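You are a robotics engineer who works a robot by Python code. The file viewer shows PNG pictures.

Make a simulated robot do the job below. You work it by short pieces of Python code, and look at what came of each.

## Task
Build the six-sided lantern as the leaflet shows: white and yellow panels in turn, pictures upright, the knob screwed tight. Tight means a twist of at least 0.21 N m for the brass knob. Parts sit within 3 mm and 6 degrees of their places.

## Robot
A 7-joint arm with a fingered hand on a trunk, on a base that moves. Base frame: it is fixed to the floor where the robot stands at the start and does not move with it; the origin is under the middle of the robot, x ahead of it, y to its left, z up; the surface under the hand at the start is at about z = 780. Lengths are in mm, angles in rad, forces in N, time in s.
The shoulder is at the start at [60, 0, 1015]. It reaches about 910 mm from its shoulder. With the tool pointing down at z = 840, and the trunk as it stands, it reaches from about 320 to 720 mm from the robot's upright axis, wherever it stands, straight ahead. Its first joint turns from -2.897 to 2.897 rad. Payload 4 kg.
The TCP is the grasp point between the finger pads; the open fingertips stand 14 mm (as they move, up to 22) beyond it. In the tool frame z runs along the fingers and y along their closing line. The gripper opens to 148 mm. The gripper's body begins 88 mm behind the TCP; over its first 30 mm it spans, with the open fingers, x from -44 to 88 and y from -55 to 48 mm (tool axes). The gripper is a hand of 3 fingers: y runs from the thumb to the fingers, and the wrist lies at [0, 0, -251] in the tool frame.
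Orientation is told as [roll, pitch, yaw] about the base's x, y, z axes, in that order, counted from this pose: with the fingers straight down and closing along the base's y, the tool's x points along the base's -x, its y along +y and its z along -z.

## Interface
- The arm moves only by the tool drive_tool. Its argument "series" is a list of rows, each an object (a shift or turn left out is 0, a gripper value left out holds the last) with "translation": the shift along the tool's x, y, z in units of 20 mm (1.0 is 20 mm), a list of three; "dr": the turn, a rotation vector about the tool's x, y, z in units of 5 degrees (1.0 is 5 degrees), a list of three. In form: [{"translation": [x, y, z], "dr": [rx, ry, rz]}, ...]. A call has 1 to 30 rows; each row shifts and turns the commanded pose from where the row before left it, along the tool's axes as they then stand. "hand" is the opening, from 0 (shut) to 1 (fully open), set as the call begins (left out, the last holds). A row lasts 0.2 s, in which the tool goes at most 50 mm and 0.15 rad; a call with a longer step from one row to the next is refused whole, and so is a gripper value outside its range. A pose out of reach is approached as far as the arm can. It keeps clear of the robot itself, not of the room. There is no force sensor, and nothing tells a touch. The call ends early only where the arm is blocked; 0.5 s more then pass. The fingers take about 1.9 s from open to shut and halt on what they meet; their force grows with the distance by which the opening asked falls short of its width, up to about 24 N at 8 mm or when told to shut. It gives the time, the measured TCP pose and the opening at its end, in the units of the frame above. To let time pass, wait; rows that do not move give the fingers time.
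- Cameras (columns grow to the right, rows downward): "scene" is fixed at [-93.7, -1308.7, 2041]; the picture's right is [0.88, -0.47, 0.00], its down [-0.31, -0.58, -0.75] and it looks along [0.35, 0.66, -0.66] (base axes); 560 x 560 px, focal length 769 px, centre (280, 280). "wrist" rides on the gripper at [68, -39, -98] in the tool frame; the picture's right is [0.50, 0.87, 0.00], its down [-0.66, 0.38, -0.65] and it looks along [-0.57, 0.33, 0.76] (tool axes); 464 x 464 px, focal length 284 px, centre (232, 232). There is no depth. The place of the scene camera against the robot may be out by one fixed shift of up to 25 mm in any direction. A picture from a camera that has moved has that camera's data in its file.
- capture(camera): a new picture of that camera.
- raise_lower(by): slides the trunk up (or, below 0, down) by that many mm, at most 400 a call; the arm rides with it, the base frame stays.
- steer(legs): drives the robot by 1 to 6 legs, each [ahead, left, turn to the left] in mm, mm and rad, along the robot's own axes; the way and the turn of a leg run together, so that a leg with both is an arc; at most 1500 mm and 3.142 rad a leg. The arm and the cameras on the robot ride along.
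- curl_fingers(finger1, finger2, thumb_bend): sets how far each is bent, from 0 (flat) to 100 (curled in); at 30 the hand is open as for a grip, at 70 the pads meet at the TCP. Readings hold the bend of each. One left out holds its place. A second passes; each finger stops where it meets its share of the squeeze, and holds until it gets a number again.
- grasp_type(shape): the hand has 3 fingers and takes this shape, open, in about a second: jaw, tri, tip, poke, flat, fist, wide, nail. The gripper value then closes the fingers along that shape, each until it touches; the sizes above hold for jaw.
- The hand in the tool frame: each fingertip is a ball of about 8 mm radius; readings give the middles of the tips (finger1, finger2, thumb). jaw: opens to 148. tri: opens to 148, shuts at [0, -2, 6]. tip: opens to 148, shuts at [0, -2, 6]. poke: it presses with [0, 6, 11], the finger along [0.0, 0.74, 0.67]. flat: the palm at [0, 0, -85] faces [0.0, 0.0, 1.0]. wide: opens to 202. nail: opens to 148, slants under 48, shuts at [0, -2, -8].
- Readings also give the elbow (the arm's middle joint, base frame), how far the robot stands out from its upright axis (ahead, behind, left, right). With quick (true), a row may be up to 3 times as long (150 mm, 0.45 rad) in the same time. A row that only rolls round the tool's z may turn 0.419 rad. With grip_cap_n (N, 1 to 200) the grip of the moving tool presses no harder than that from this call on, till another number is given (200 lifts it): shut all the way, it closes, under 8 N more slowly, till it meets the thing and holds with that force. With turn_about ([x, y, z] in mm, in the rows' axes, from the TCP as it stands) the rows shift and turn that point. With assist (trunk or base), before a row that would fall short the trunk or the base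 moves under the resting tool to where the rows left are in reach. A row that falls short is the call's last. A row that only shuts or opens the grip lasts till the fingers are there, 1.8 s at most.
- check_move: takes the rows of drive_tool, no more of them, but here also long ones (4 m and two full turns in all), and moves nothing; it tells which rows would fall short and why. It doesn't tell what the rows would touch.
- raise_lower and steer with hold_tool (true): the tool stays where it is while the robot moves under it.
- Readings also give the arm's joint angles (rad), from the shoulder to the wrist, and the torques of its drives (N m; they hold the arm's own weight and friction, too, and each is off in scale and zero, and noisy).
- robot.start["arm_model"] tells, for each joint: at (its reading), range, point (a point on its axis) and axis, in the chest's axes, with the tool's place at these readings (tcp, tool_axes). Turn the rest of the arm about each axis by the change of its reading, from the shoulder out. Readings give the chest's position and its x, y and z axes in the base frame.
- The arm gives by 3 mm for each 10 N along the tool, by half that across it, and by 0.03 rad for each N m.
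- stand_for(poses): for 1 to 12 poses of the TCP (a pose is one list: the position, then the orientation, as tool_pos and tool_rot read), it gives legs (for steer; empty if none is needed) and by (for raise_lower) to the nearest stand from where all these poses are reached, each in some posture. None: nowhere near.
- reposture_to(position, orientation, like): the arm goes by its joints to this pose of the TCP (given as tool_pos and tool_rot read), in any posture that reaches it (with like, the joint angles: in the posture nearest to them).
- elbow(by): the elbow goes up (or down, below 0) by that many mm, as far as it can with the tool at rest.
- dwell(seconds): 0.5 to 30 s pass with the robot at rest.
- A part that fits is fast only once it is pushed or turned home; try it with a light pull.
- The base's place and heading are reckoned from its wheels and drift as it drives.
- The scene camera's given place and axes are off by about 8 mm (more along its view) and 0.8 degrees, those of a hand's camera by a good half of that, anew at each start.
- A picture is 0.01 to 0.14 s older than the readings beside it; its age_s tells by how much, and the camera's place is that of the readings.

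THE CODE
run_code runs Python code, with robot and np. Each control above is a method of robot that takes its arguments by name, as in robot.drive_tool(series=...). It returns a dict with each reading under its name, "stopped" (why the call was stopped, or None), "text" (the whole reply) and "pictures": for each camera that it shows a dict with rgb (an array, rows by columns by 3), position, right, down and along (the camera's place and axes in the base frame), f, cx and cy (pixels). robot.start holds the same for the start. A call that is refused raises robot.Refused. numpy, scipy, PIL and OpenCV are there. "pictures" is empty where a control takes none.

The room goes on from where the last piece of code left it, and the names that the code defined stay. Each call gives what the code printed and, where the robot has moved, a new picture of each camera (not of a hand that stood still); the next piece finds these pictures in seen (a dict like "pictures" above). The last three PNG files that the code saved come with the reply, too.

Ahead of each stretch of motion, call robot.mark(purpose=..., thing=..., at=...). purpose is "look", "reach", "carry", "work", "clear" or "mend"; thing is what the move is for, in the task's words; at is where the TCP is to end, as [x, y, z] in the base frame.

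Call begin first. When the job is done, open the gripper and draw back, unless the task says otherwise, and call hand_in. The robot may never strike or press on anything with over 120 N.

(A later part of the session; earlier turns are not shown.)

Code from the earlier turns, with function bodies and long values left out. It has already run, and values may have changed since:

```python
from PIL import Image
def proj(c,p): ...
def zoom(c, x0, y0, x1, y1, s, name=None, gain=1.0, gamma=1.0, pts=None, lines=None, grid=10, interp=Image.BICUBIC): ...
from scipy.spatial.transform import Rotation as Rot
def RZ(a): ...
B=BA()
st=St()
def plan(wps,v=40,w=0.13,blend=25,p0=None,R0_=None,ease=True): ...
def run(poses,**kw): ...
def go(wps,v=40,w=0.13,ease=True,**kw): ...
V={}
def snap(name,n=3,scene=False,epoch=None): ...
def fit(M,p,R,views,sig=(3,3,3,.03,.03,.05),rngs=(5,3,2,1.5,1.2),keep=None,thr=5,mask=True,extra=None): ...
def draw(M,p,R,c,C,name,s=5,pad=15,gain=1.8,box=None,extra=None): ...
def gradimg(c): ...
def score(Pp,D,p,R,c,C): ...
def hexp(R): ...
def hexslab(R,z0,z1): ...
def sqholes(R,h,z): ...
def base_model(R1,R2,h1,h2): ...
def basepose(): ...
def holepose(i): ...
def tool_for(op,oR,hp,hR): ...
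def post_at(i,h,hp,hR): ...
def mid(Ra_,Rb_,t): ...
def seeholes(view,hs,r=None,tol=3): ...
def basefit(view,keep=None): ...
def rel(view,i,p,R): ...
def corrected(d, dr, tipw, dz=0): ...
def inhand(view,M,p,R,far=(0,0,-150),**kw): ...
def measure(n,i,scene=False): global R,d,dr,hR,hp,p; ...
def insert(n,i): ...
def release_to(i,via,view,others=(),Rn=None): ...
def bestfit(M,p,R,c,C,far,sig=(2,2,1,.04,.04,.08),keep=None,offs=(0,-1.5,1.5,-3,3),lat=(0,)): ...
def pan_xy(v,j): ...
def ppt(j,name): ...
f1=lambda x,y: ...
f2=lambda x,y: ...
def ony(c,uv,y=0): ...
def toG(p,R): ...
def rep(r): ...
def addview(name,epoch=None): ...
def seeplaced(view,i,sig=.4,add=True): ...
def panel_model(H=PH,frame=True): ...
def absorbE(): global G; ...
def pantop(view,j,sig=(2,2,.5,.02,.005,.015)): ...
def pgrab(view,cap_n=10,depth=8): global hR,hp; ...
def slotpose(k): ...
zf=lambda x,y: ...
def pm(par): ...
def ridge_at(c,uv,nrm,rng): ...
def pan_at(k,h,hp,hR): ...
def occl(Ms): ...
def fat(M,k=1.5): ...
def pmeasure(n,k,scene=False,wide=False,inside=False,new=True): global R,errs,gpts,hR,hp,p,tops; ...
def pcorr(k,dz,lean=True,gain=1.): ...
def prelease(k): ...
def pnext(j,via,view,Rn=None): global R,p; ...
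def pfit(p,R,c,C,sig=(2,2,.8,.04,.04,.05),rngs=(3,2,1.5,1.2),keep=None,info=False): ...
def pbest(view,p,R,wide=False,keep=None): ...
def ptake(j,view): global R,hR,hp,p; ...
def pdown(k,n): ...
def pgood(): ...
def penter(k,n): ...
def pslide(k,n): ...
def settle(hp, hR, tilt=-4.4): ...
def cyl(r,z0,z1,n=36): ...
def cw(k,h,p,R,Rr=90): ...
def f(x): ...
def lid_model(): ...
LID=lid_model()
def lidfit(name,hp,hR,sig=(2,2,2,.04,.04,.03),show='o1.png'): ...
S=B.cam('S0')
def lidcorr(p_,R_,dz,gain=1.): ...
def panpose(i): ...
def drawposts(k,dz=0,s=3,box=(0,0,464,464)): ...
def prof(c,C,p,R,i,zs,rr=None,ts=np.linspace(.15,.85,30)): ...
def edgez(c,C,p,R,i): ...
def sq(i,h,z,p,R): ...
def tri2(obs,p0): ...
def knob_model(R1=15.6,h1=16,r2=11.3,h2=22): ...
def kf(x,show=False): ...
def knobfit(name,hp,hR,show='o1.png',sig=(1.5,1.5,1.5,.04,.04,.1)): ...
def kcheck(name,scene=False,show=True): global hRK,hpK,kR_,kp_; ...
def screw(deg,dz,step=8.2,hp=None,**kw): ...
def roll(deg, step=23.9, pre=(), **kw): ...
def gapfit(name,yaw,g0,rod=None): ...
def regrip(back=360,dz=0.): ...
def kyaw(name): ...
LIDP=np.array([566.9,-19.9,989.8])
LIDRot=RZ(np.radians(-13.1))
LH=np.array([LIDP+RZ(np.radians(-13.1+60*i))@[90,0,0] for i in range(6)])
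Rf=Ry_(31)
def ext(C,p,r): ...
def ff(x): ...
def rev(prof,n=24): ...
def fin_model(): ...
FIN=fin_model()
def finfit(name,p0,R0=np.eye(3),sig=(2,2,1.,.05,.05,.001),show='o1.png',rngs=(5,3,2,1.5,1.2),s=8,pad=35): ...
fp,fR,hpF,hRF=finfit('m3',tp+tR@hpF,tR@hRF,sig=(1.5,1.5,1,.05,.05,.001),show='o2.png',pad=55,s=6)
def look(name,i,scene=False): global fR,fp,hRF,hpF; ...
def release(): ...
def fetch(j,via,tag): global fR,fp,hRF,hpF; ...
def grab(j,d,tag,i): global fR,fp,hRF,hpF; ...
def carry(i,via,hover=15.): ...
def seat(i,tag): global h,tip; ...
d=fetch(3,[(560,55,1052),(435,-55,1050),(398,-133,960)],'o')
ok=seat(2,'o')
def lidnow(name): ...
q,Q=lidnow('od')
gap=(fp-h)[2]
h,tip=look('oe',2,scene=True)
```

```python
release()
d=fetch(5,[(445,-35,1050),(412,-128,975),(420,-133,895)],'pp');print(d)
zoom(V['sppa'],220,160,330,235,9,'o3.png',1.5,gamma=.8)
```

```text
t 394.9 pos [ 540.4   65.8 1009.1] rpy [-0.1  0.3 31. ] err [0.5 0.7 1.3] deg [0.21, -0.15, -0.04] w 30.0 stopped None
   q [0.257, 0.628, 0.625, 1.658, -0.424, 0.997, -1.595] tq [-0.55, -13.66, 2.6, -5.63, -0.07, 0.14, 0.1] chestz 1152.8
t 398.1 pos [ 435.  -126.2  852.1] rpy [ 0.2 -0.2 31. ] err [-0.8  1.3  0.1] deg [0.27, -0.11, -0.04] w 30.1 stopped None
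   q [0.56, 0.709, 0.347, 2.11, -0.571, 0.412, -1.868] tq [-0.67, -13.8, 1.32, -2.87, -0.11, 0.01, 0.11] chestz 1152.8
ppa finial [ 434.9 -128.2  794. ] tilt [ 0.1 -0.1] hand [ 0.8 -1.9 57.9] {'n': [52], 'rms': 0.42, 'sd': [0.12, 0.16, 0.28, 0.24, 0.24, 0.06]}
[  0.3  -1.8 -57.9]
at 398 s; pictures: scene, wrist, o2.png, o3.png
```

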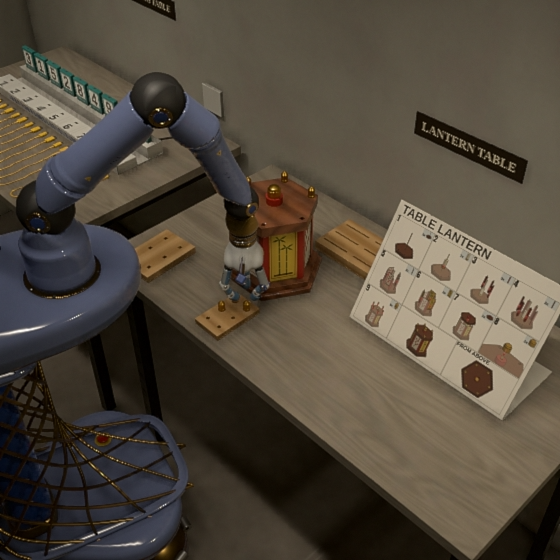

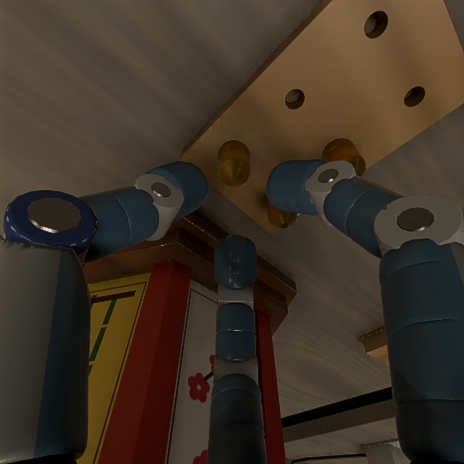

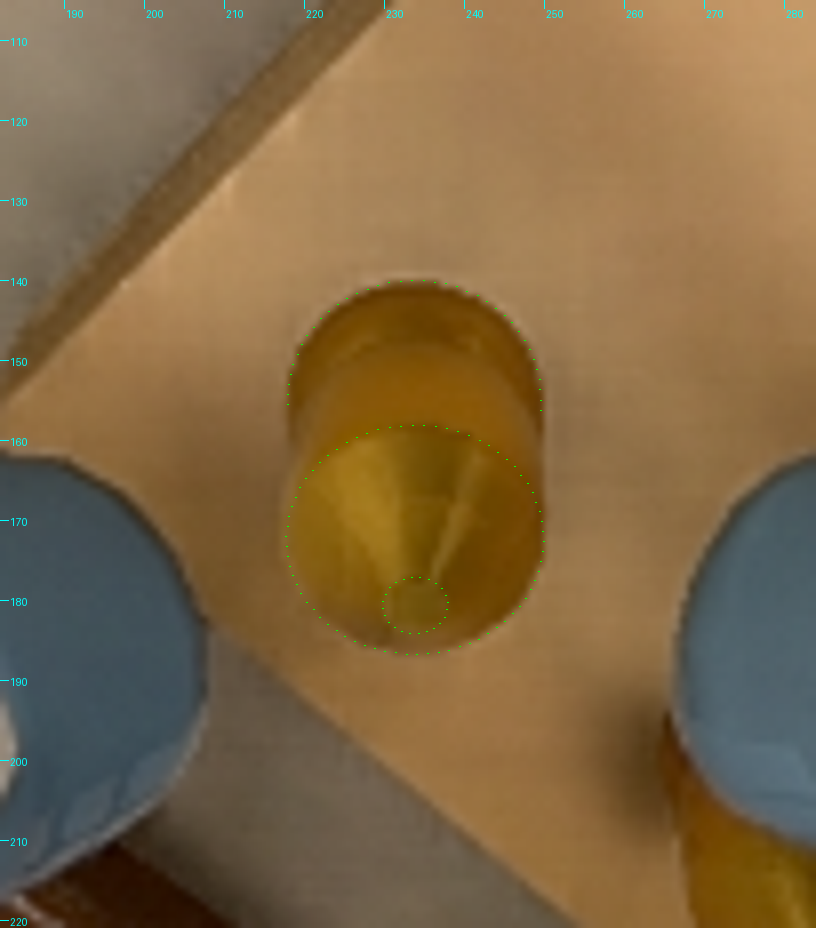

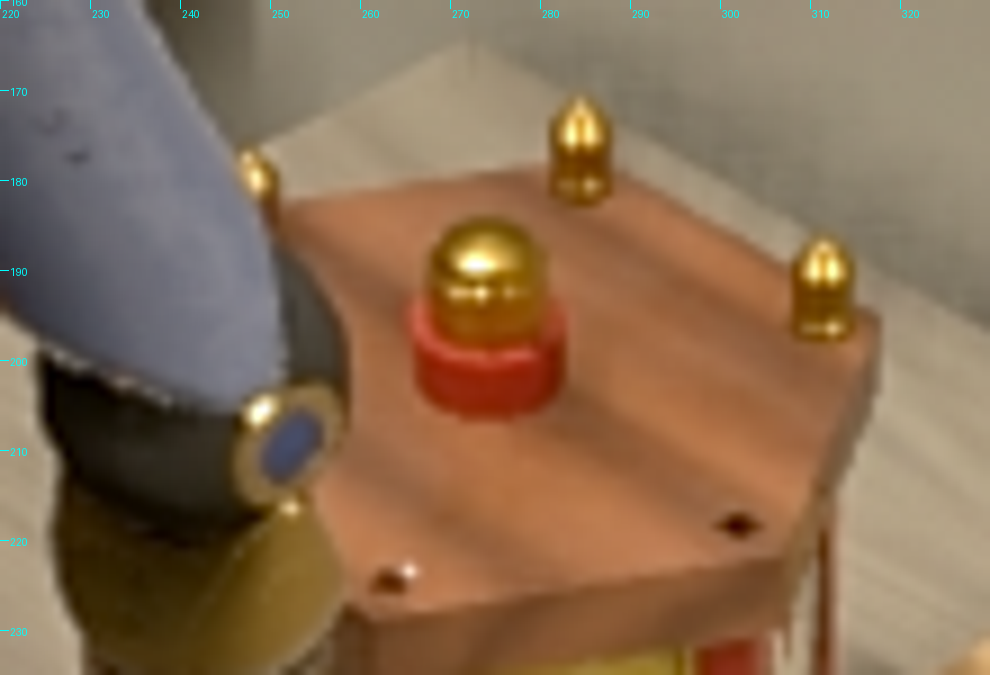

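```python
grab(5,d,'pp',5)
r=carry(5,[(422,-137,905),(422,-142,1000),(480,-138,1052)])
h,tip=look('ppc',5)
```

```text
t 399.5 pos [ 438.4 -127.   811.4] rpy [ 0.1 -0.2 31. ] err [ 2.1  1.8 -0.8] deg [0.17, -0.17, -0.04] w 30.1 stopped None
   q [0.496, 0.813, 0.267, 2.077, -0.623, 0.326, -1.82] tq [-0.78, -14.56, 1.12, -2.34, -0.06, 0.0, 0.11] chestz 1152.8
t 400.8 pos [ 438.  -127.   811.6] rpy [ 0.1 -0.2 31. ] err [ 1.7  1.8 -0.6] deg [0.17, -0.17, -0.04] w 13.4 stopped None
   q [0.496, 0.812, 0.267, 2.079, -0.623, 0.326, -1.819] tq [-0.68, -14.08, 1.42, -3.25, -0.05, -0.14, 0.08] chestz 1152.8
[[12.6, 6.6, 6.2], [-11.8, 6.1, 6.1], [-0.4, -15.8, 6.0]]
ppb finial [ 437.1 -127.   793.9] tilt [0.2 0.3] hand [-0.1 -0.6 17.8] {'n': [31], 'rms': 0.38, 'sd': [0.32, 0.3, 0.44, 0.55, 0.69, 0.06]}
t 404.9 pos [ 592.8 -104.8 1023.4] rpy [ 0.1 -0.3 31. ] err [0.6 1.1 1.3] deg [0.23, -0.27, -0.04] w 13.8 stopped None
   q [0.511, 0.726, 0.574, 1.414, -0.408, 1.119, -1.983] tq [-0.52, -15.37, 2.44, -5.91, -0.13, 0.0, 0.08] chestz 1152.8
ppc finial [ 594.1 -105.3 1005.6] tilt [ 0.7 -2. ] hand [-0.7 -0.7 17.9] {'n': [29], 'rms': 0.36, 'sd': [0.29, 0.32, 0.53, 0.53, 0.62, 0.06]}
ppc lid [567.4 -20.2 990.1] [  0.1  -0.  -13.1] [102] 0.46
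  hole [ 593.5 -106.4  990. ] peg tip - hole [0.9 1.1 7.6] foot above lid 15.6
at 405 s; pictures: scene, wrist, o1.png
```

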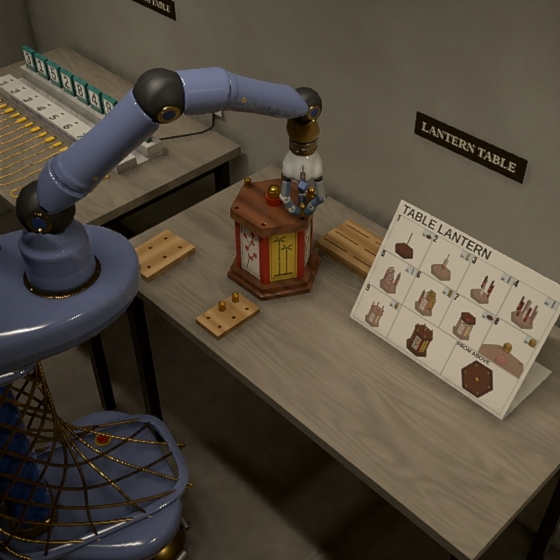

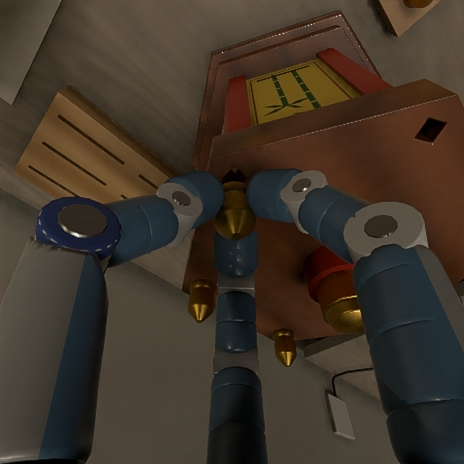

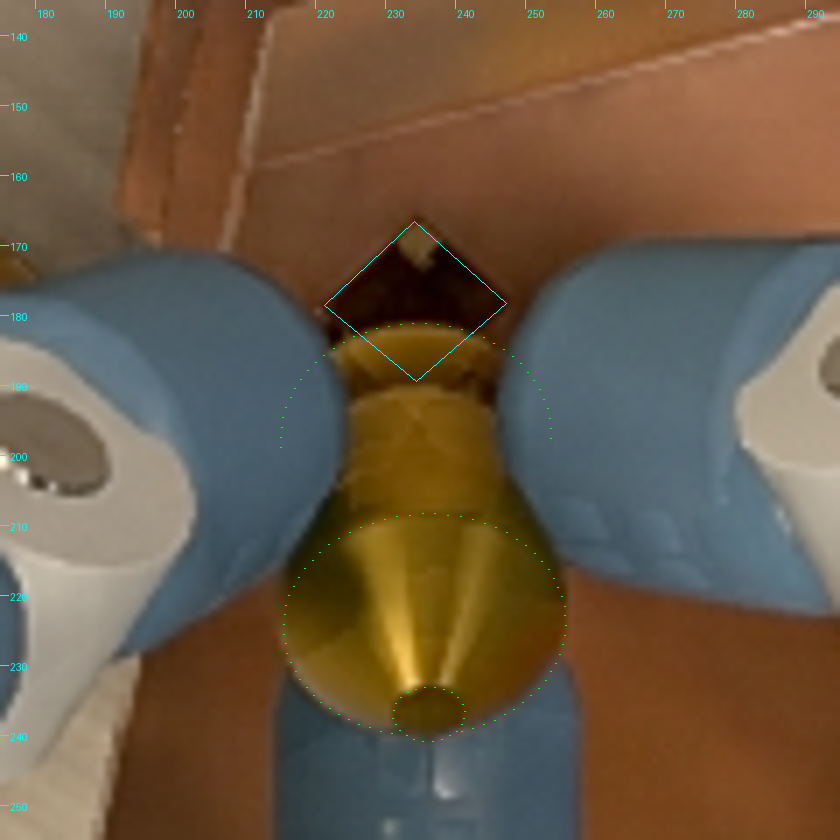

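```python
ok=seat(5,'pp');print(ok)
```

```text
t 406.6 pos [ 592.7 -106.4 1010.4] rpy [ 0.4  0.3 31. ] err [0.9 0.3 0.4] deg [0.46, -0.3, 0.01] w 11.9 stopped None
   q [0.506, 0.747, 0.564, 1.419, -0.419, 1.105, -1.977] tq [-0.46, -15.87, 2.22, -5.88, -0.21, 0.14, 0.13] chestz 1152.8
ppd finial [ 593.7 -106.3  992.1] tilt [ 1.5 -1.4] hand [-1.5 -0.7 18. ] {'n': [25], 'rms': 0.34, 'sd': [0.4, 0.41, 0.56, 0.81, 0.81, 0.06]}
ppd lid [567.3 -20.3 990.3] [  0.1   0.1 -13. ] [78] 0.41
  hole [ 593.6 -106.3  990. ] peg tip - hole [ 0.2  0.2 -5.9] foot above lid 2.1
t 407.8 pos [ 591.3 -105.9 1006. ] rpy [ 0.3  0.3 31. ] err [-0.4  0.9  0.7] deg [0.37, -0.36, 0.01] w 11.9 stopped None
   q [0.503, 0.75, 0.562, 1.424, -0.422, 1.094, -1.974] tq [-0.48, -14.84, 2.35, -4.44, 0.08, 0.36, 0.09] chestz 1152.9
ppe finial [ 593.1 -105.4  988. ] tilt [ 0.2 -0.6] hand [-1.7 -0.7 17.8] {'n': [23], 'rms': 0.27, 'sd': [0.4, 0.34, 0.57, 0.7, 0.77, 0.06]}
ppe lid [566.7 -20.3 989.9] [  0.1   0.1 -12.9] [83] 0.56
  hole [ 593.1 -106.3  989.8] peg tip - hole [ 0.1  0.9 -9.8] foot above lid -1.8
True
at 408 s; pictures: scene, wrist, o1.png
```

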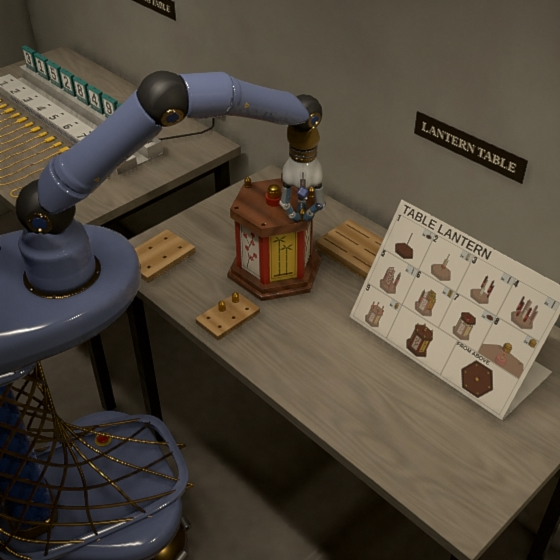

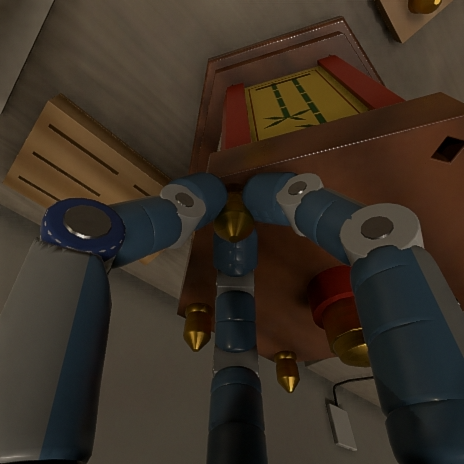

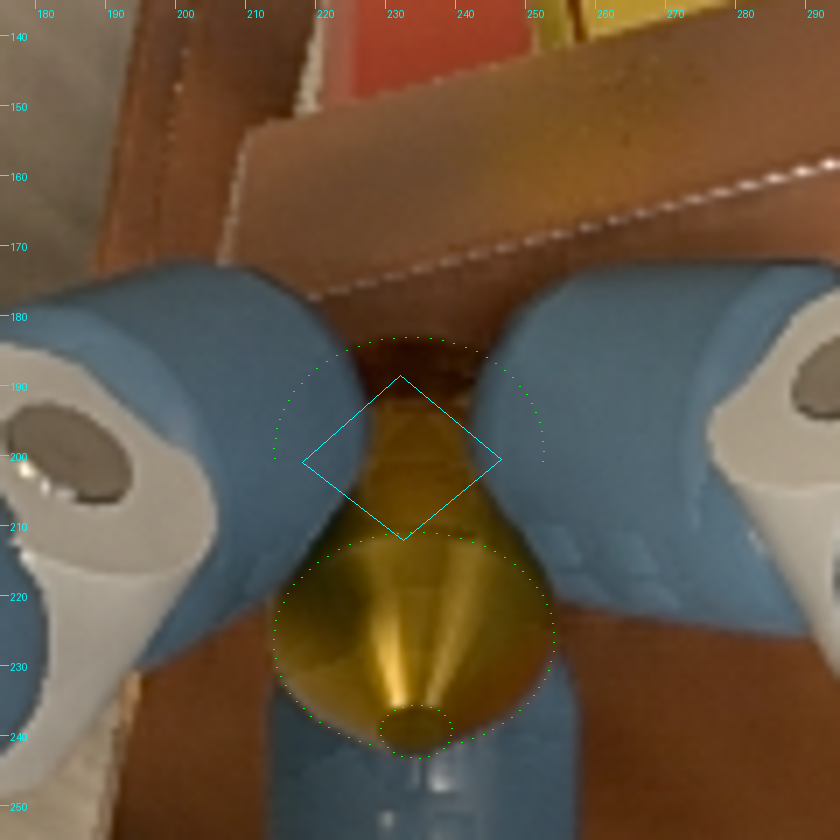

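```python
for k in ('ppc','ppe'):
    q,Q=lidnow(k);print(edgez(V[k],B.cam(k),q,Q,4))
release()
d=fetch(2,[(470,-125,1048),(395,-105,975)],'qq');print(d)
zoom(V['sqqa'],220,160,330,235,9,'o3.png',1.5,gamma=.8)
```

```text
ppc lid [567.4 -20.2 990.1] [  0.1  -0.  -13.1] [102] 0.46
([np.float64(-25.13), np.float64(0.63)], np.float64(25.76))
ppe lid [566.7 -20.3 989.9] [  0.1   0.1 -12.9] [83] 0.56
([np.float64(-25.11), np.float64(0.59)], np.float64(25.7))
t 409.5 pos [ 593.1 -107.9 1007.6] rpy [ 0.4  0.3 31. ] err [ 1.4 -1.1  0.3] deg [0.46, -0.3, 0.01] w 31.9 stopped None
   q [0.504, 0.752, 0.562, 1.419, -0.421, 1.101, -1.977] tq [-0.25, -16.38, 2.65, -5.37, -0.05, 0.08, 0.09] chestz 1152.8
t 412.5 pos [ 384.7 -100.   851.2] rpy [ 0.2 -0.3 31. ] err [ 0.5  0.9 -0.8] deg [0.34, -0.13, 0.01] w 32.0 stopped None
   q [0.492, 0.627, 0.291, 2.307, -0.63, 0.279, -1.749] tq [-0.65, -12.34, 0.89, -2.08, -0.11, 0.01, 0.11] chestz 1152.8
qqa finial [ 385.2 -100.8  794. ] tilt [ 0.1 -0.1] hand [-0.1 -1.3 57.9] {'n': [53], 'rms': 0.4, 'sd': [0.12, 0.16, 0.28, 0.24, 0.23, 0.06]}
[  0.9  -0.7 -57.9]
at 413 s; pictures: scene, wrist, o2.png, o3.png
```

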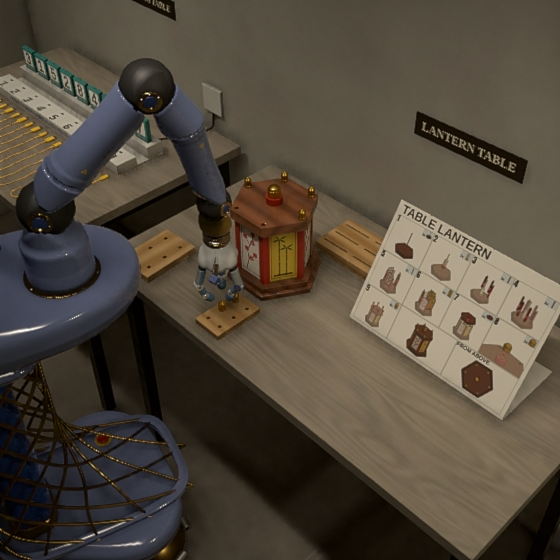

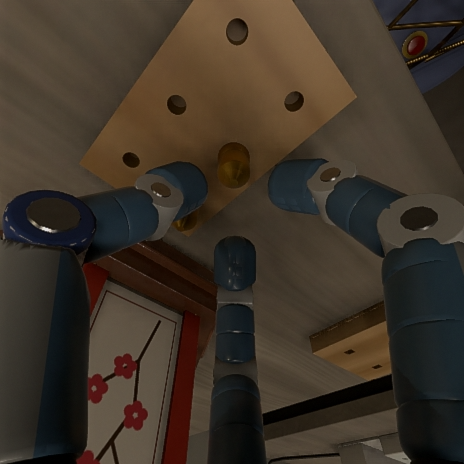

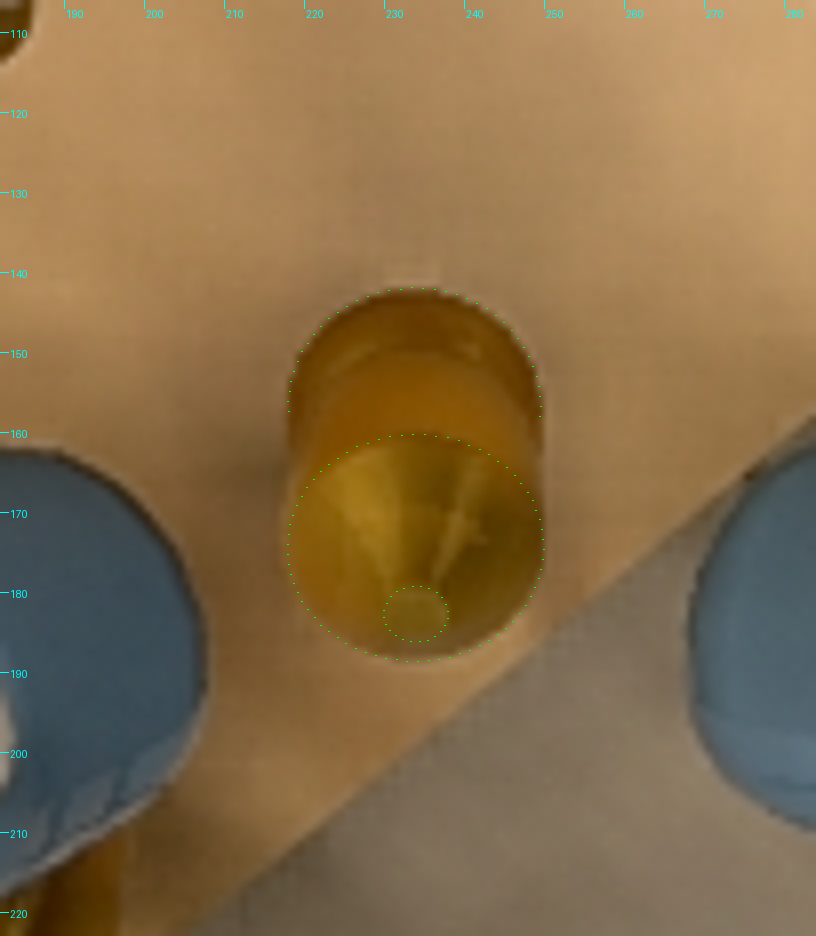

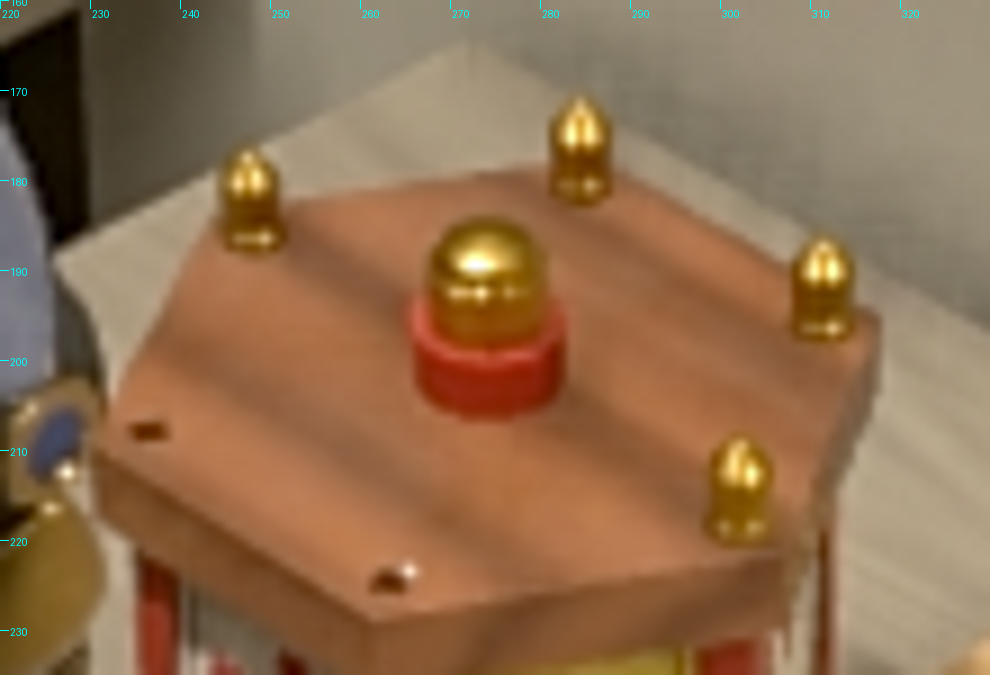

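```python
grab(2,d-[.6,.3,0],'qq',3)
r=carry(3,[(392,-92,995),(435,-45,1050)])
h,tip=look('qqc',3)
```

```text
t 413.8 pos [ 386.7 -102.   812.2] rpy [ 0.2 -0.2 31. ] err [ 2.1 -0.2  0. ] deg [0.27, -0.11, 0.01] w 32.0 stopped None
   q [0.384, 0.744, 0.168, 2.274, -0.689, 0.169, -1.684] tq [-0.68, -13.44, 0.53, -1.68, -0.12, 0.04, 0.13] chestz 1152.8
t 415.1 pos [ 386.6 -101.8  812.4] rpy [ 0.2 -0.3 31. ] err [2.  0.  0.2] deg [0.29, -0.16, 0.01] w 15.4 stopped None
   q [0.38, 0.744, 0.166, 2.276, -0.689, 0.168, -1.684] tq [-0.63, -12.57, 0.59, -2.03, -0.04, 0.05, 0.11] chestz 1152.8
[[12.5, 7.3, 6.1], [-11.9, 7.1, 4.8], [-0.6, -13.7, 5.3]]
qqb finial [ 386.  -100.4  794. ] tilt [-0.4  0.1] hand [-0.8  0.6 18.2] {'n': [29], 'rms': 0.27, 'sd': [0.3, 0.3, 0.43, 0.55, 0.75, 0.06]}
t 418.7 pos [ 478.4   -0.3 1022.1] rpy [ 0.2 -0.2 31. ] err [ 0.1  0.4 -0.4] deg [0.27, -0.11, 0.01] w 15.3 stopped None
   q [0.517, 0.428, 0.705, 1.939, -0.344, 0.895, -1.745] tq [-0.1, -11.48, 2.07, -5.18, 0.0, 0.02, 0.08] chestz 1152.8
qqc finial [ 478.3    0.6 1004.1] tilt [-0.5  0.3] hand [-0.8  0.5 18. ] {'n': [29], 'rms': 0.3, 'sd': [0.35, 0.36, 0.55, 0.59, 0.82, 0.06]}
qqc lid [566.9 -19.9 989.6] [ -0.1  -0.1 -13.1] [71] 0.42
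  hole [479.3   0.5 989.5] peg tip - hole [-1.   0.1  6.6] foot above lid 14.6
at 419 s; pictures: scene, wrist, o1.png
```

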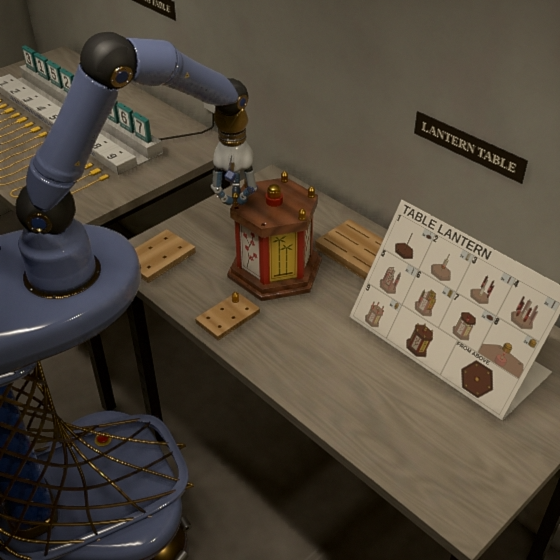

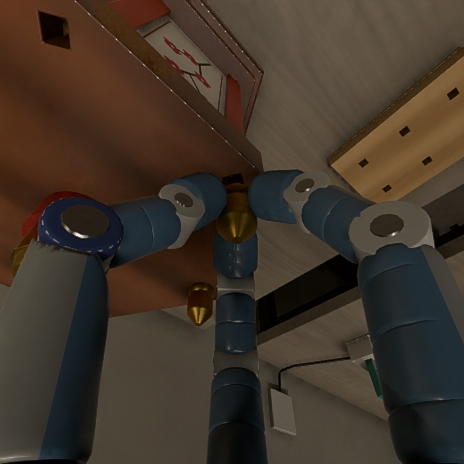

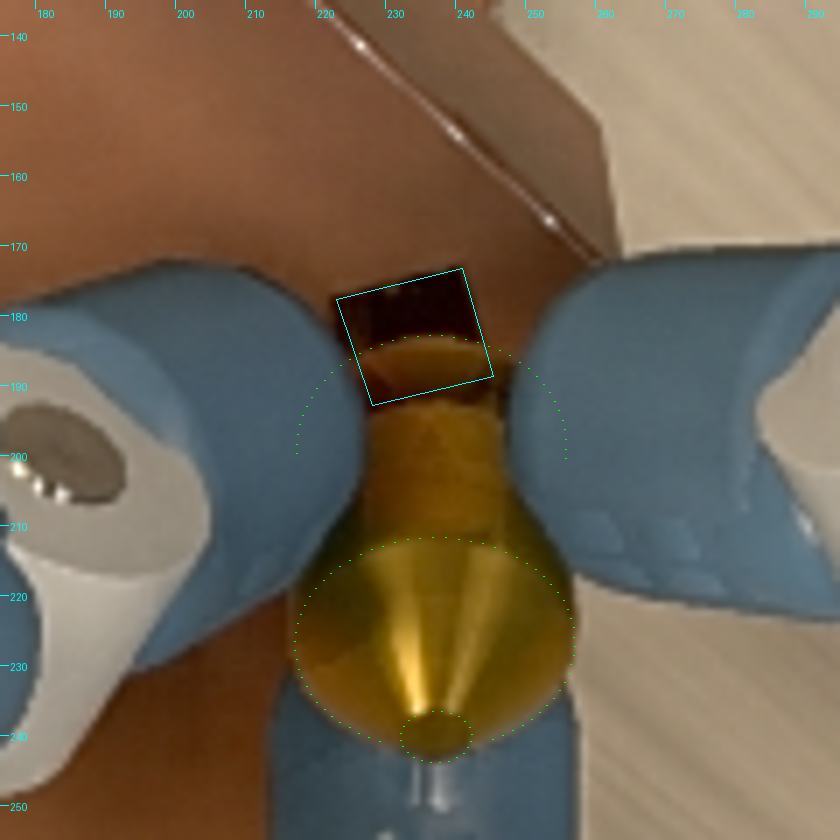

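```python
ok=seat(3,'qq');print(ok)
```

```text
t 420.4 pos [ 480.5   -0.2 1012.4] rpy [ 0.2 -0.3 31. ] err [1.4 0.6 1. ] deg [0.09, -0.04, 0.01] w 15.3 stopped None
   q [0.503, 0.45, 0.691, 1.944, -0.365, 0.871, -1.73] tq [-0.67, -10.92, 1.96, -5.6, -0.13, 0.09, 0.11] chestz 1152.8
qqd finial [480.8   0.9 994.9] tilt [0.6 0.4] hand [-1.   0.6 17.7] {'n': [24], 'rms': 0.33, 'sd': [0.33, 0.45, 0.56, 0.81, 0.77, 0.06]}
qqd lid [567.3 -19.8 990.8] [ -0.1   0.2 -13.1] [59] 0.41
  hole [479.6   0.5 991.1] peg tip - hole [ 1.2  0.5 -4.2] foot above lid 3.8
t 421.4 pos [ 479.1   -1.4 1006.5] rpy [ 0.2 -0.3 31. ] err [ 0.5 -0.4  1.6] deg [0.09, -0.04, 0.01] w 13.6 stopped None
   q [0.497, 0.459, 0.684, 1.955, -0.374, 0.855, -1.723] tq [0.08, -10.52, 1.33, -5.18, -0.3, 0.17, 0.04] chestz 1152.9
qqe finial [478.9   0.7 988.7] tilt [0.1 0.2] hand [-1.1  0.7 17.5] {'n': [27], 'rms': 0.26, 'sd': [0.34, 0.35, 0.54, 0.59, 0.8, 0.06]}
qqe lid [566.3 -20.  990.4] [ -0.1   0.1 -13.1] [58] 0.29
  hole [478.6   0.3 990.4] peg tip - hole [ 0.2  0.4 -9.7] foot above lid -1.7
True
at 421 s; pictures: scene, wrist, o1.png
```

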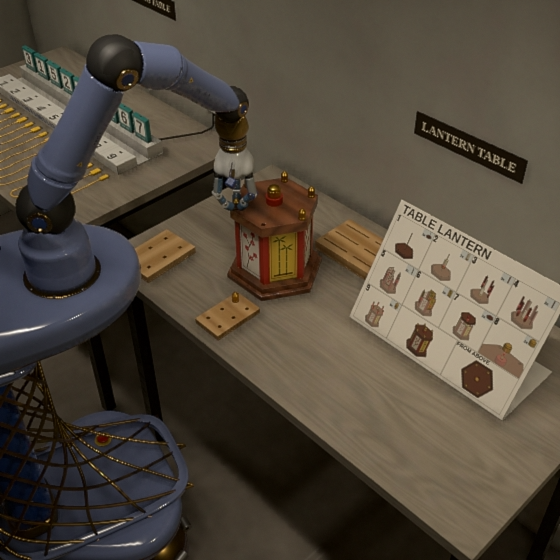

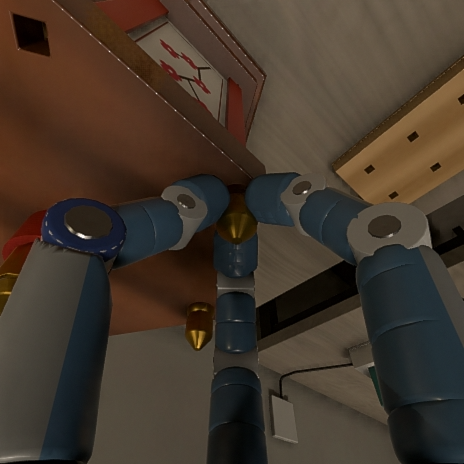

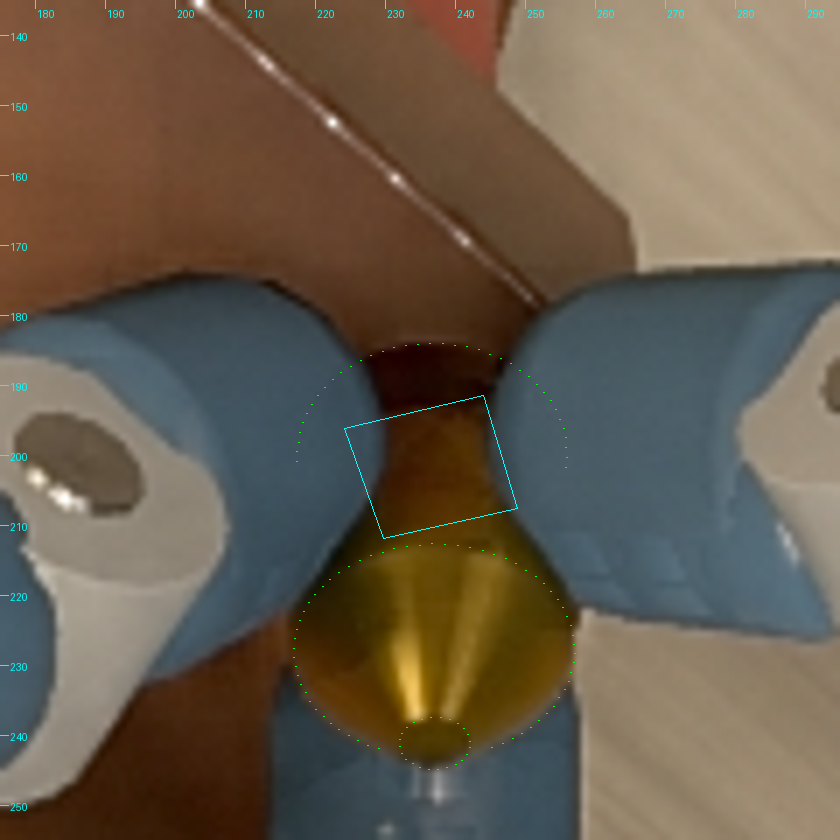

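```python
release()
d=fetch(4,[(420,-65,1048),(402,-95,980),(407,-95,895)],'rr');print(d)
zoom(V['srra'],220,160,330,235,9,'o3.png',1.5,gamma=.8)
```

```text
t 423.1 pos [ 478.7   -1.1 1007.5] rpy [ 0.2 -0.3 31. ] err [ 0.1 -0.1  0.6] deg [0.09, -0.04, 0.01] w 30.0 stopped None
   q [0.499, 0.456, 0.686, 1.951, -0.37, 0.859, -1.724] tq [-0.16, -11.53, 2.17, -5.33, -0.01, 0.16, 0.06] chestz 1152.8
t 425.6 pos [423.7 -86.4 851.4] rpy [ 0.2 -0.2 31. ] err [-1.   2.6 -0.6] deg [0.31, -0.08, 0.01] w 30.3 stopped None
   q [0.48, 0.686, 0.358, 2.178, -0.625, 0.375, -1.714] tq [-0.68, -13.16, 1.27, -2.65, -0.12, 0.03, 0.11] chestz 1152.8
rra finial [424.7 -88.5 793.9] tilt [ 0.1 -0.2] hand [ 0.2 -2.7 57.1] {'n': [56], 'rms': 0.44, 'sd': [0.12, 0.16, 0.28, 0.25, 0.23, 0.06]}
[  1.3  -2.1 -57.1]
at 426 s; pictures: scene, wrist, o2.png, o3.png
```

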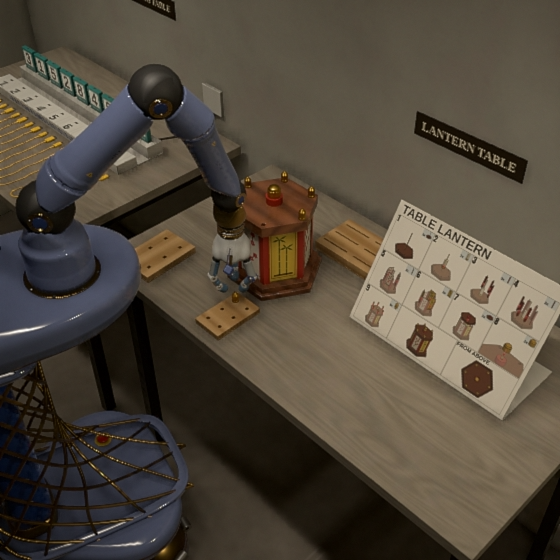

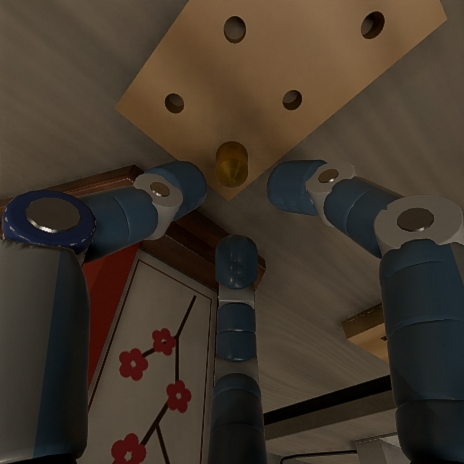

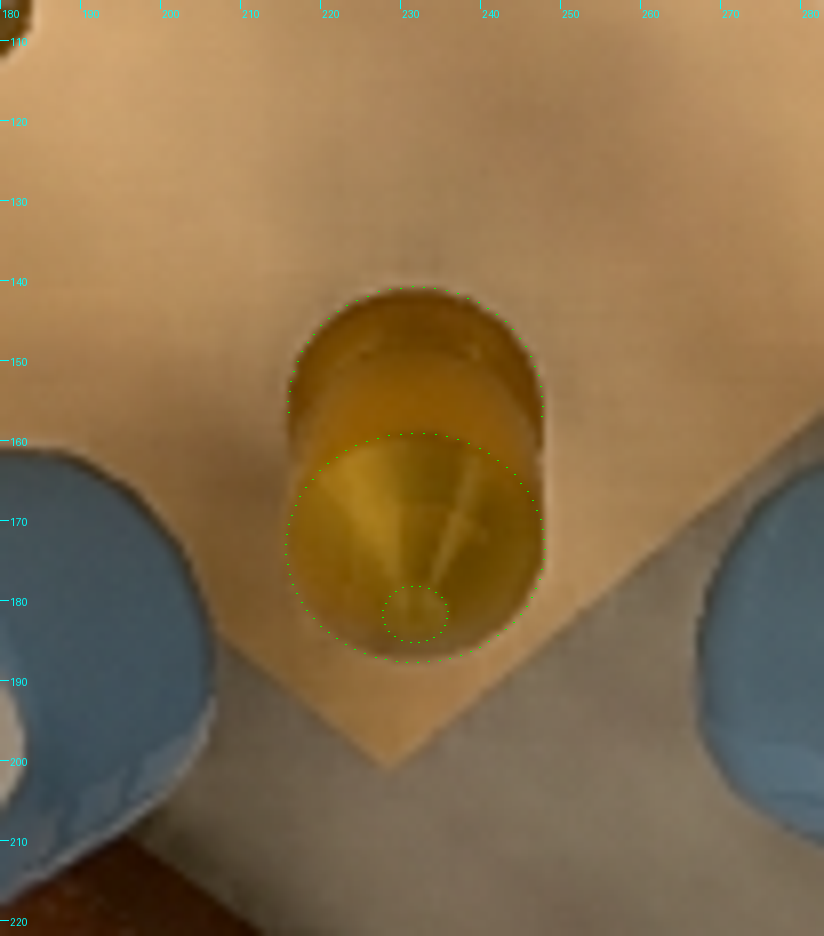

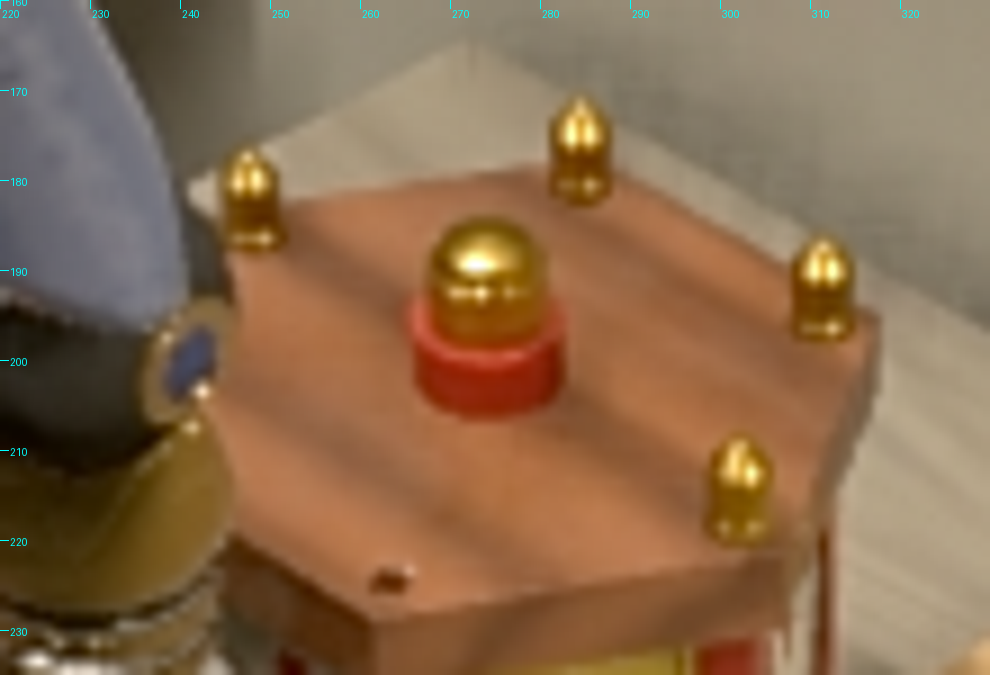

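```python
grab(4,np.array([-.3,-1.7,0]),'rr',4)
r=carry(4,[(408,-96,905),(410,-100,1000),(450,-98,1050)])
h,tip=look('rrc',4)
```

```text
t 426.9 pos [426.6 -89.7 811.4] rpy [ 0.2 -0.3 31. ] err [ 1.9  0.6 -0.8] deg [0.29, -0.16, 0.01] w 30.3 stopped None
   q [0.405, 0.791, 0.26, 2.145, -0.686, 0.284, -1.662] tq [-0.81, -14.2, 1.04, -2.06, -0.08, -0.01, 0.12] chestz 1152.8
t 428.3 pos [426.4 -89.5 811.6] rpy [ 0.2 -0.3 31. ] err [ 1.7  0.8 -0.6] deg [0.29, -0.16, 0.01] w 13.3 stopped None
   q [0.403, 0.791, 0.26, 2.147, -0.686, 0.283, -1.66] tq [-0.25, -13.92, 1.17, -2.51, -0.05, 0.1, 0.08] chestz 1152.8
[[11.7, 7.2, 6.5], [-12.3, 7.7, 6.0], [0.7, -13.9, 4.9]]
rrb finial [425.3 -88.9 793.9] tilt [0.3 0.2] hand [-0.5  0.2 17.4] {'n': [28], 'rms': 0.18, 'sd': [0.31, 0.3, 0.44, 0.56, 0.73, 0.06]}
t 431.8 pos [ 505.5  -86.1 1021.6] rpy [ 0.2 -0.2 31. ] err [ 0.9  0.3 -0.1] deg [0.27, -0.11, 0.01] w 13.2 stopped None
   q [0.653, 0.503, 0.66, 1.822, -0.367, 0.942, -1.941] tq [0.09, -12.79, 2.31, -5.32, -0.03, 0.0, 0.08] chestz 1152.8
rrc finial [ 505.5  -86.3 1004.2] tilt [-0.5  0. ] hand [-0.4 -0.2 17.3] {'n': [25], 'rms': 0.28, 'sd': [0.35, 0.33, 0.55, 0.63, 0.74, 0.06]}
rrc lid [567.4 -19.1 990.2] [  0.    0.2 -13.1] [78] 0.43
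  hole [506.  -84.8 990.3] peg tip - hole [-0.5 -1.5  5.9] foot above lid 13.9
at 432 s; pictures: scene, wrist, o1.png
```

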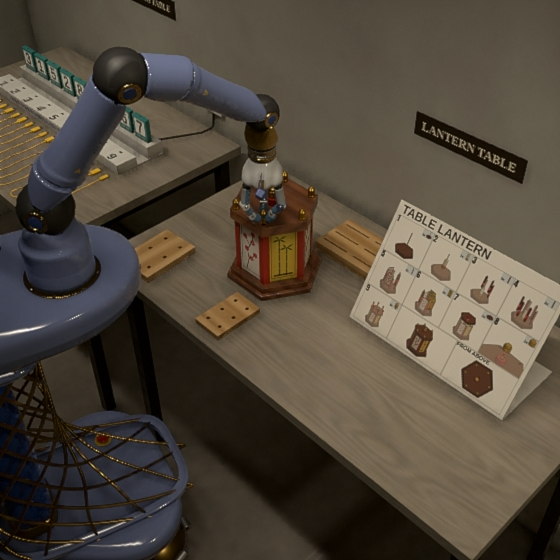

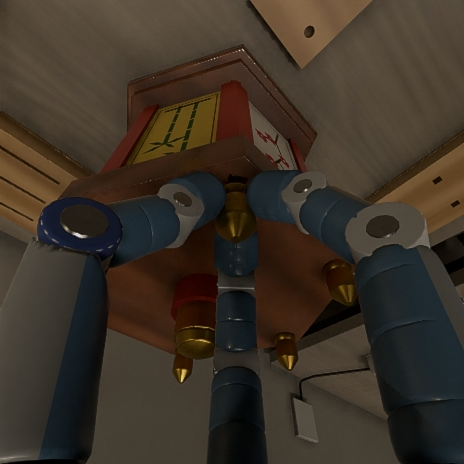

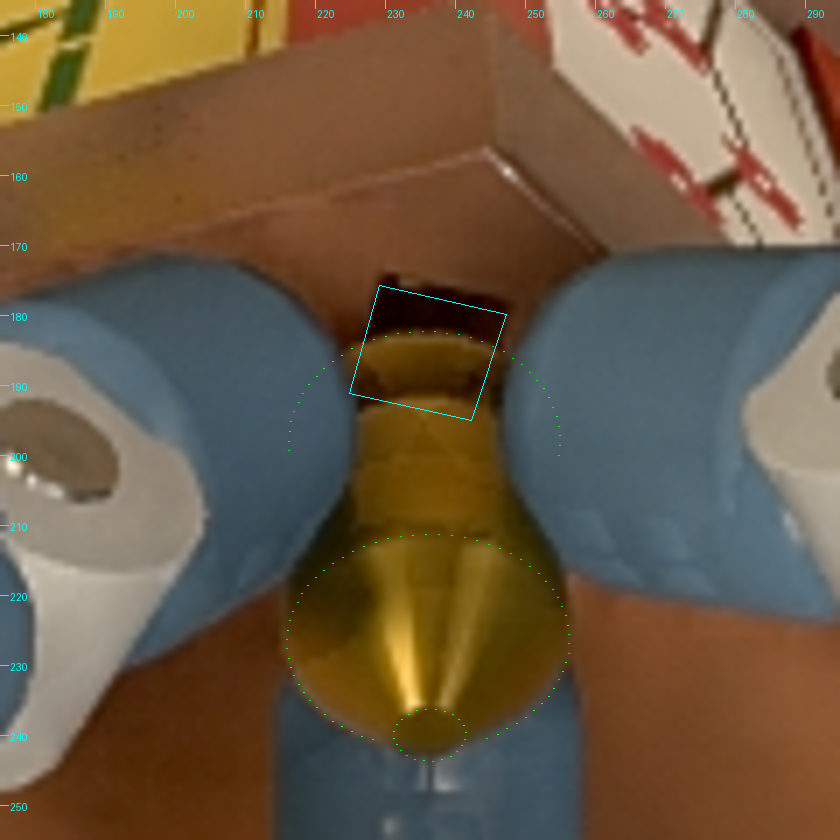

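```python
h=h+[-.45,-.8,0]
ok=seat(4,'rr');print(ok)
```

```text
t 433.1 pos [ 505.3  -84.9 1012.4] rpy [ 0.2 -0.3 31. ] err [0.7 1.  1.1] deg [0.08, -0.15, 0.01] w 12.4 stopped None
   q [0.642, 0.517, 0.651, 1.833, -0.379, 0.918, -1.929] tq [-0.03, -12.55, 2.05, -5.58, -0.15, 0.09, 0.09] chestz 1152.8
rrd finial [505.1 -85.4 995. ] tilt [-0.5 -0.3] hand [-0.6 -0.5 17.2] {'n': [21], 'rms': 0.25, 'sd': [0.39, 0.34, 0.55, 0.68, 0.83, 0.06]}
rrd lid [566.7 -19.1 990.2] [  0.    0.1 -13. ] [75] 0.43
  hole [505.3 -84.9 990.3] peg tip - hole [-0.2 -0.5 -3.3] foot above lid 4.7
t 434.2 pos [ 504.8  -84.6 1006.1] rpy [ 0.2 -0.3 31. ] err [0.2 1.  2.1] deg [0.08, -0.15, 0.01] w 12.4 stopped None
   q [0.639, 0.524, 0.646, 1.843, -0.386, 0.901, -1.922] tq [0.41, -11.26, 1.33, -4.03, -0.21, 0.49, 0.07] chestz 1152.9
rre finial [505.7 -84.1 989.1] tilt [-0.6 -0.4] hand [-1.  -0.7 17.1] {'n': [24], 'rms': 0.18, 'sd': [0.4, 0.35, 0.57, 0.63, 0.78, 0.06]}
rre lid [567.5 -18.7 990.3] [  0.    0.2 -13.3] [71] 0.51
  hole [505.8 -84.2 990.5] peg tip - hole [-0.   0.  -9.4] foot above lid -1.4
True
at 434 s; pictures: scene, wrist, o1.png
```

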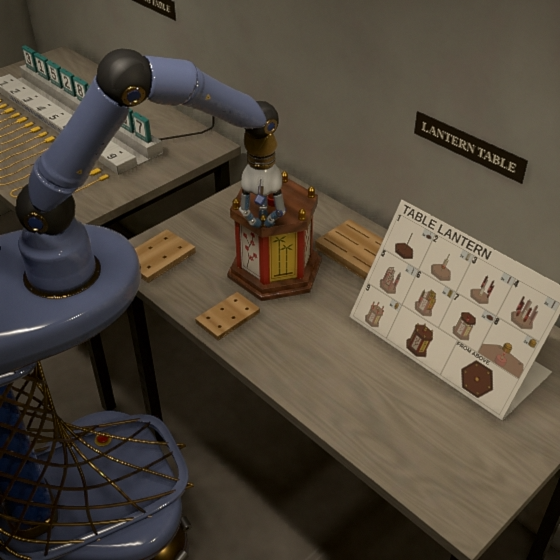

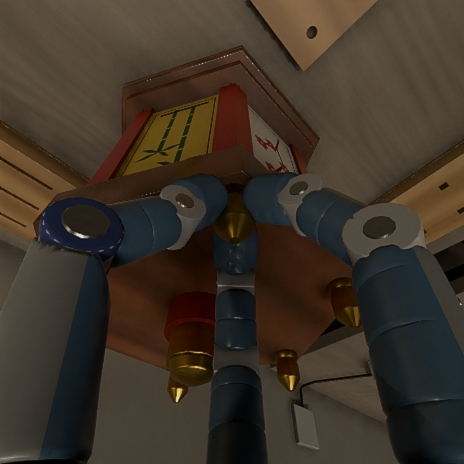

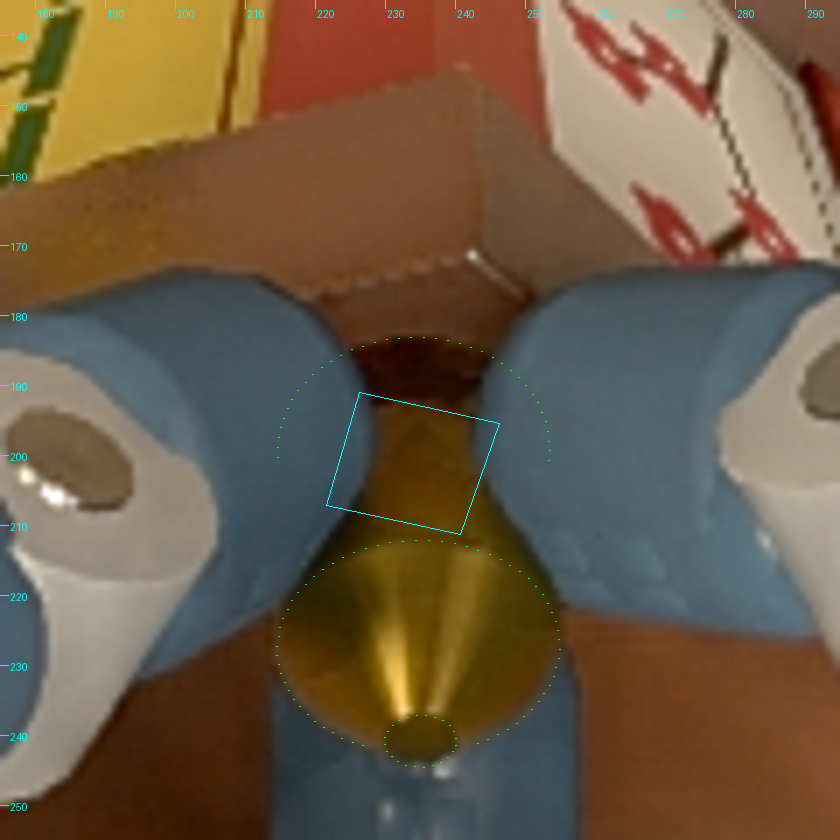

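```python
robot.mark(purpose='clear',thing='lantern',at=[430.,-115.,1150.])
p2=st.p+[0,0,2]
r=run([(st.p+[0,0,.7],st.R),(st.p+[0,0,1.5],st.R),(p2,st.R),(p2,st.R)]+plan([(np.r_[p2[:2],1062.],Rf)],v=22,p0=p2,R0_=st.R),hand=.205)
r=go([(np.array([430,-115,1150.]),Rf)],v=22,hand=1.0,grip_cap_n=200)
snap('end',4,scene=True);addview('end');c=V['end'];C=B.cam('end')
q,Q=lidnow('end');print(r['gripper_width'])
for i in range(6):
    hh=q+Q@RZ(i*np.pi/3)@[90,0,0]
    try:
        p,R,inf=fit(FIN,hh,np.eye(3),[(c,C),(V['send'],S)],sig=(2,2,2,.05,.05,.001),rngs=(3,2,1.5,1.2),thr=3);print(i,(p-hh).round(1),np.degrees(np.cross([0,0,1],R[:,2]))[:2].round(1),inf['n'],inf['rms'])
    except Exception as e: print(i,e)
ho=[q+Q@RZ(i*np.pi/3)@[90,0,0] for i in range(6)]
zoom(c,60,120,340,380,4,'o1.png',1.6,gamma=.8,pts=proj(C,np.array(ho)+[0,0,27.4]))
zoom(V['send'],215,160,335,310,8,'o2.png',1.6,gamma=.8,pts=proj(S,np.array(ho)+[0,0,26.8]))
a=V['send']['rgb'];b=V['sa2']['rgb'];Image.fromarray(np.hstack([b,a])).resize((1680,840),Image.BICUBIC).save('o3.png')
```

```text
t 437.3 pos [ 503.   -87.  1063.2] rpy [ 0.2 -0.3 31. ] err [-1.6 -1.4  1.2] deg [0.29, -0.16, 0.01] w 29.6 stopped None
   q [0.675, 0.438, 0.689, 1.773, -0.312, 1.04, -1.979] tq [-0.39, -11.93, 2.32, -5.94, 0.03, 0.14, 0.07] chestz 1152.8
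t 439.1 pos [ 430.6 -116.6 1149.6] rpy [ 0.1 -0.2 31. ] err [ 0.6 -1.6 -0.4] deg [0.17, -0.17, 0.01] w 146.8 stopped None
   q [0.915, 0.105, 0.721, 1.866, -0.068, 1.194, -2.279] tq [-0.77, -6.72, 0.5, -6.59, -0.13, 0.13, 0.11] chestz 1152.8
end lid [566.5 -20.3 989.5] [  0.   -0.2 -13.1] [174] 0.51
146.8
0 [ 0.1  0.  -0.7] [-0.6 -1.1] [52, 43] 0.55
1 [-0.2 -0.8  0.1] [-0.3 -0.3] [52, 43] 0.62
2 [ 0.8  0.5 -1.3] [-0.2 -0.1] [49, 43] 0.56
3 [ 0.7  1.  -1.6] [-0.4 -0.6] [53, 39] 0.48
4 [ 0.2  0.2 -0.3] [-0.7  0.3] [54, 36] 0.51
5 [-0.  -0.3 -0.4] [-0.5  0.2] [54, 38] 0.54
at 439 s; pictures: scene, wrist, o1.png, o2.png, o3.png
```

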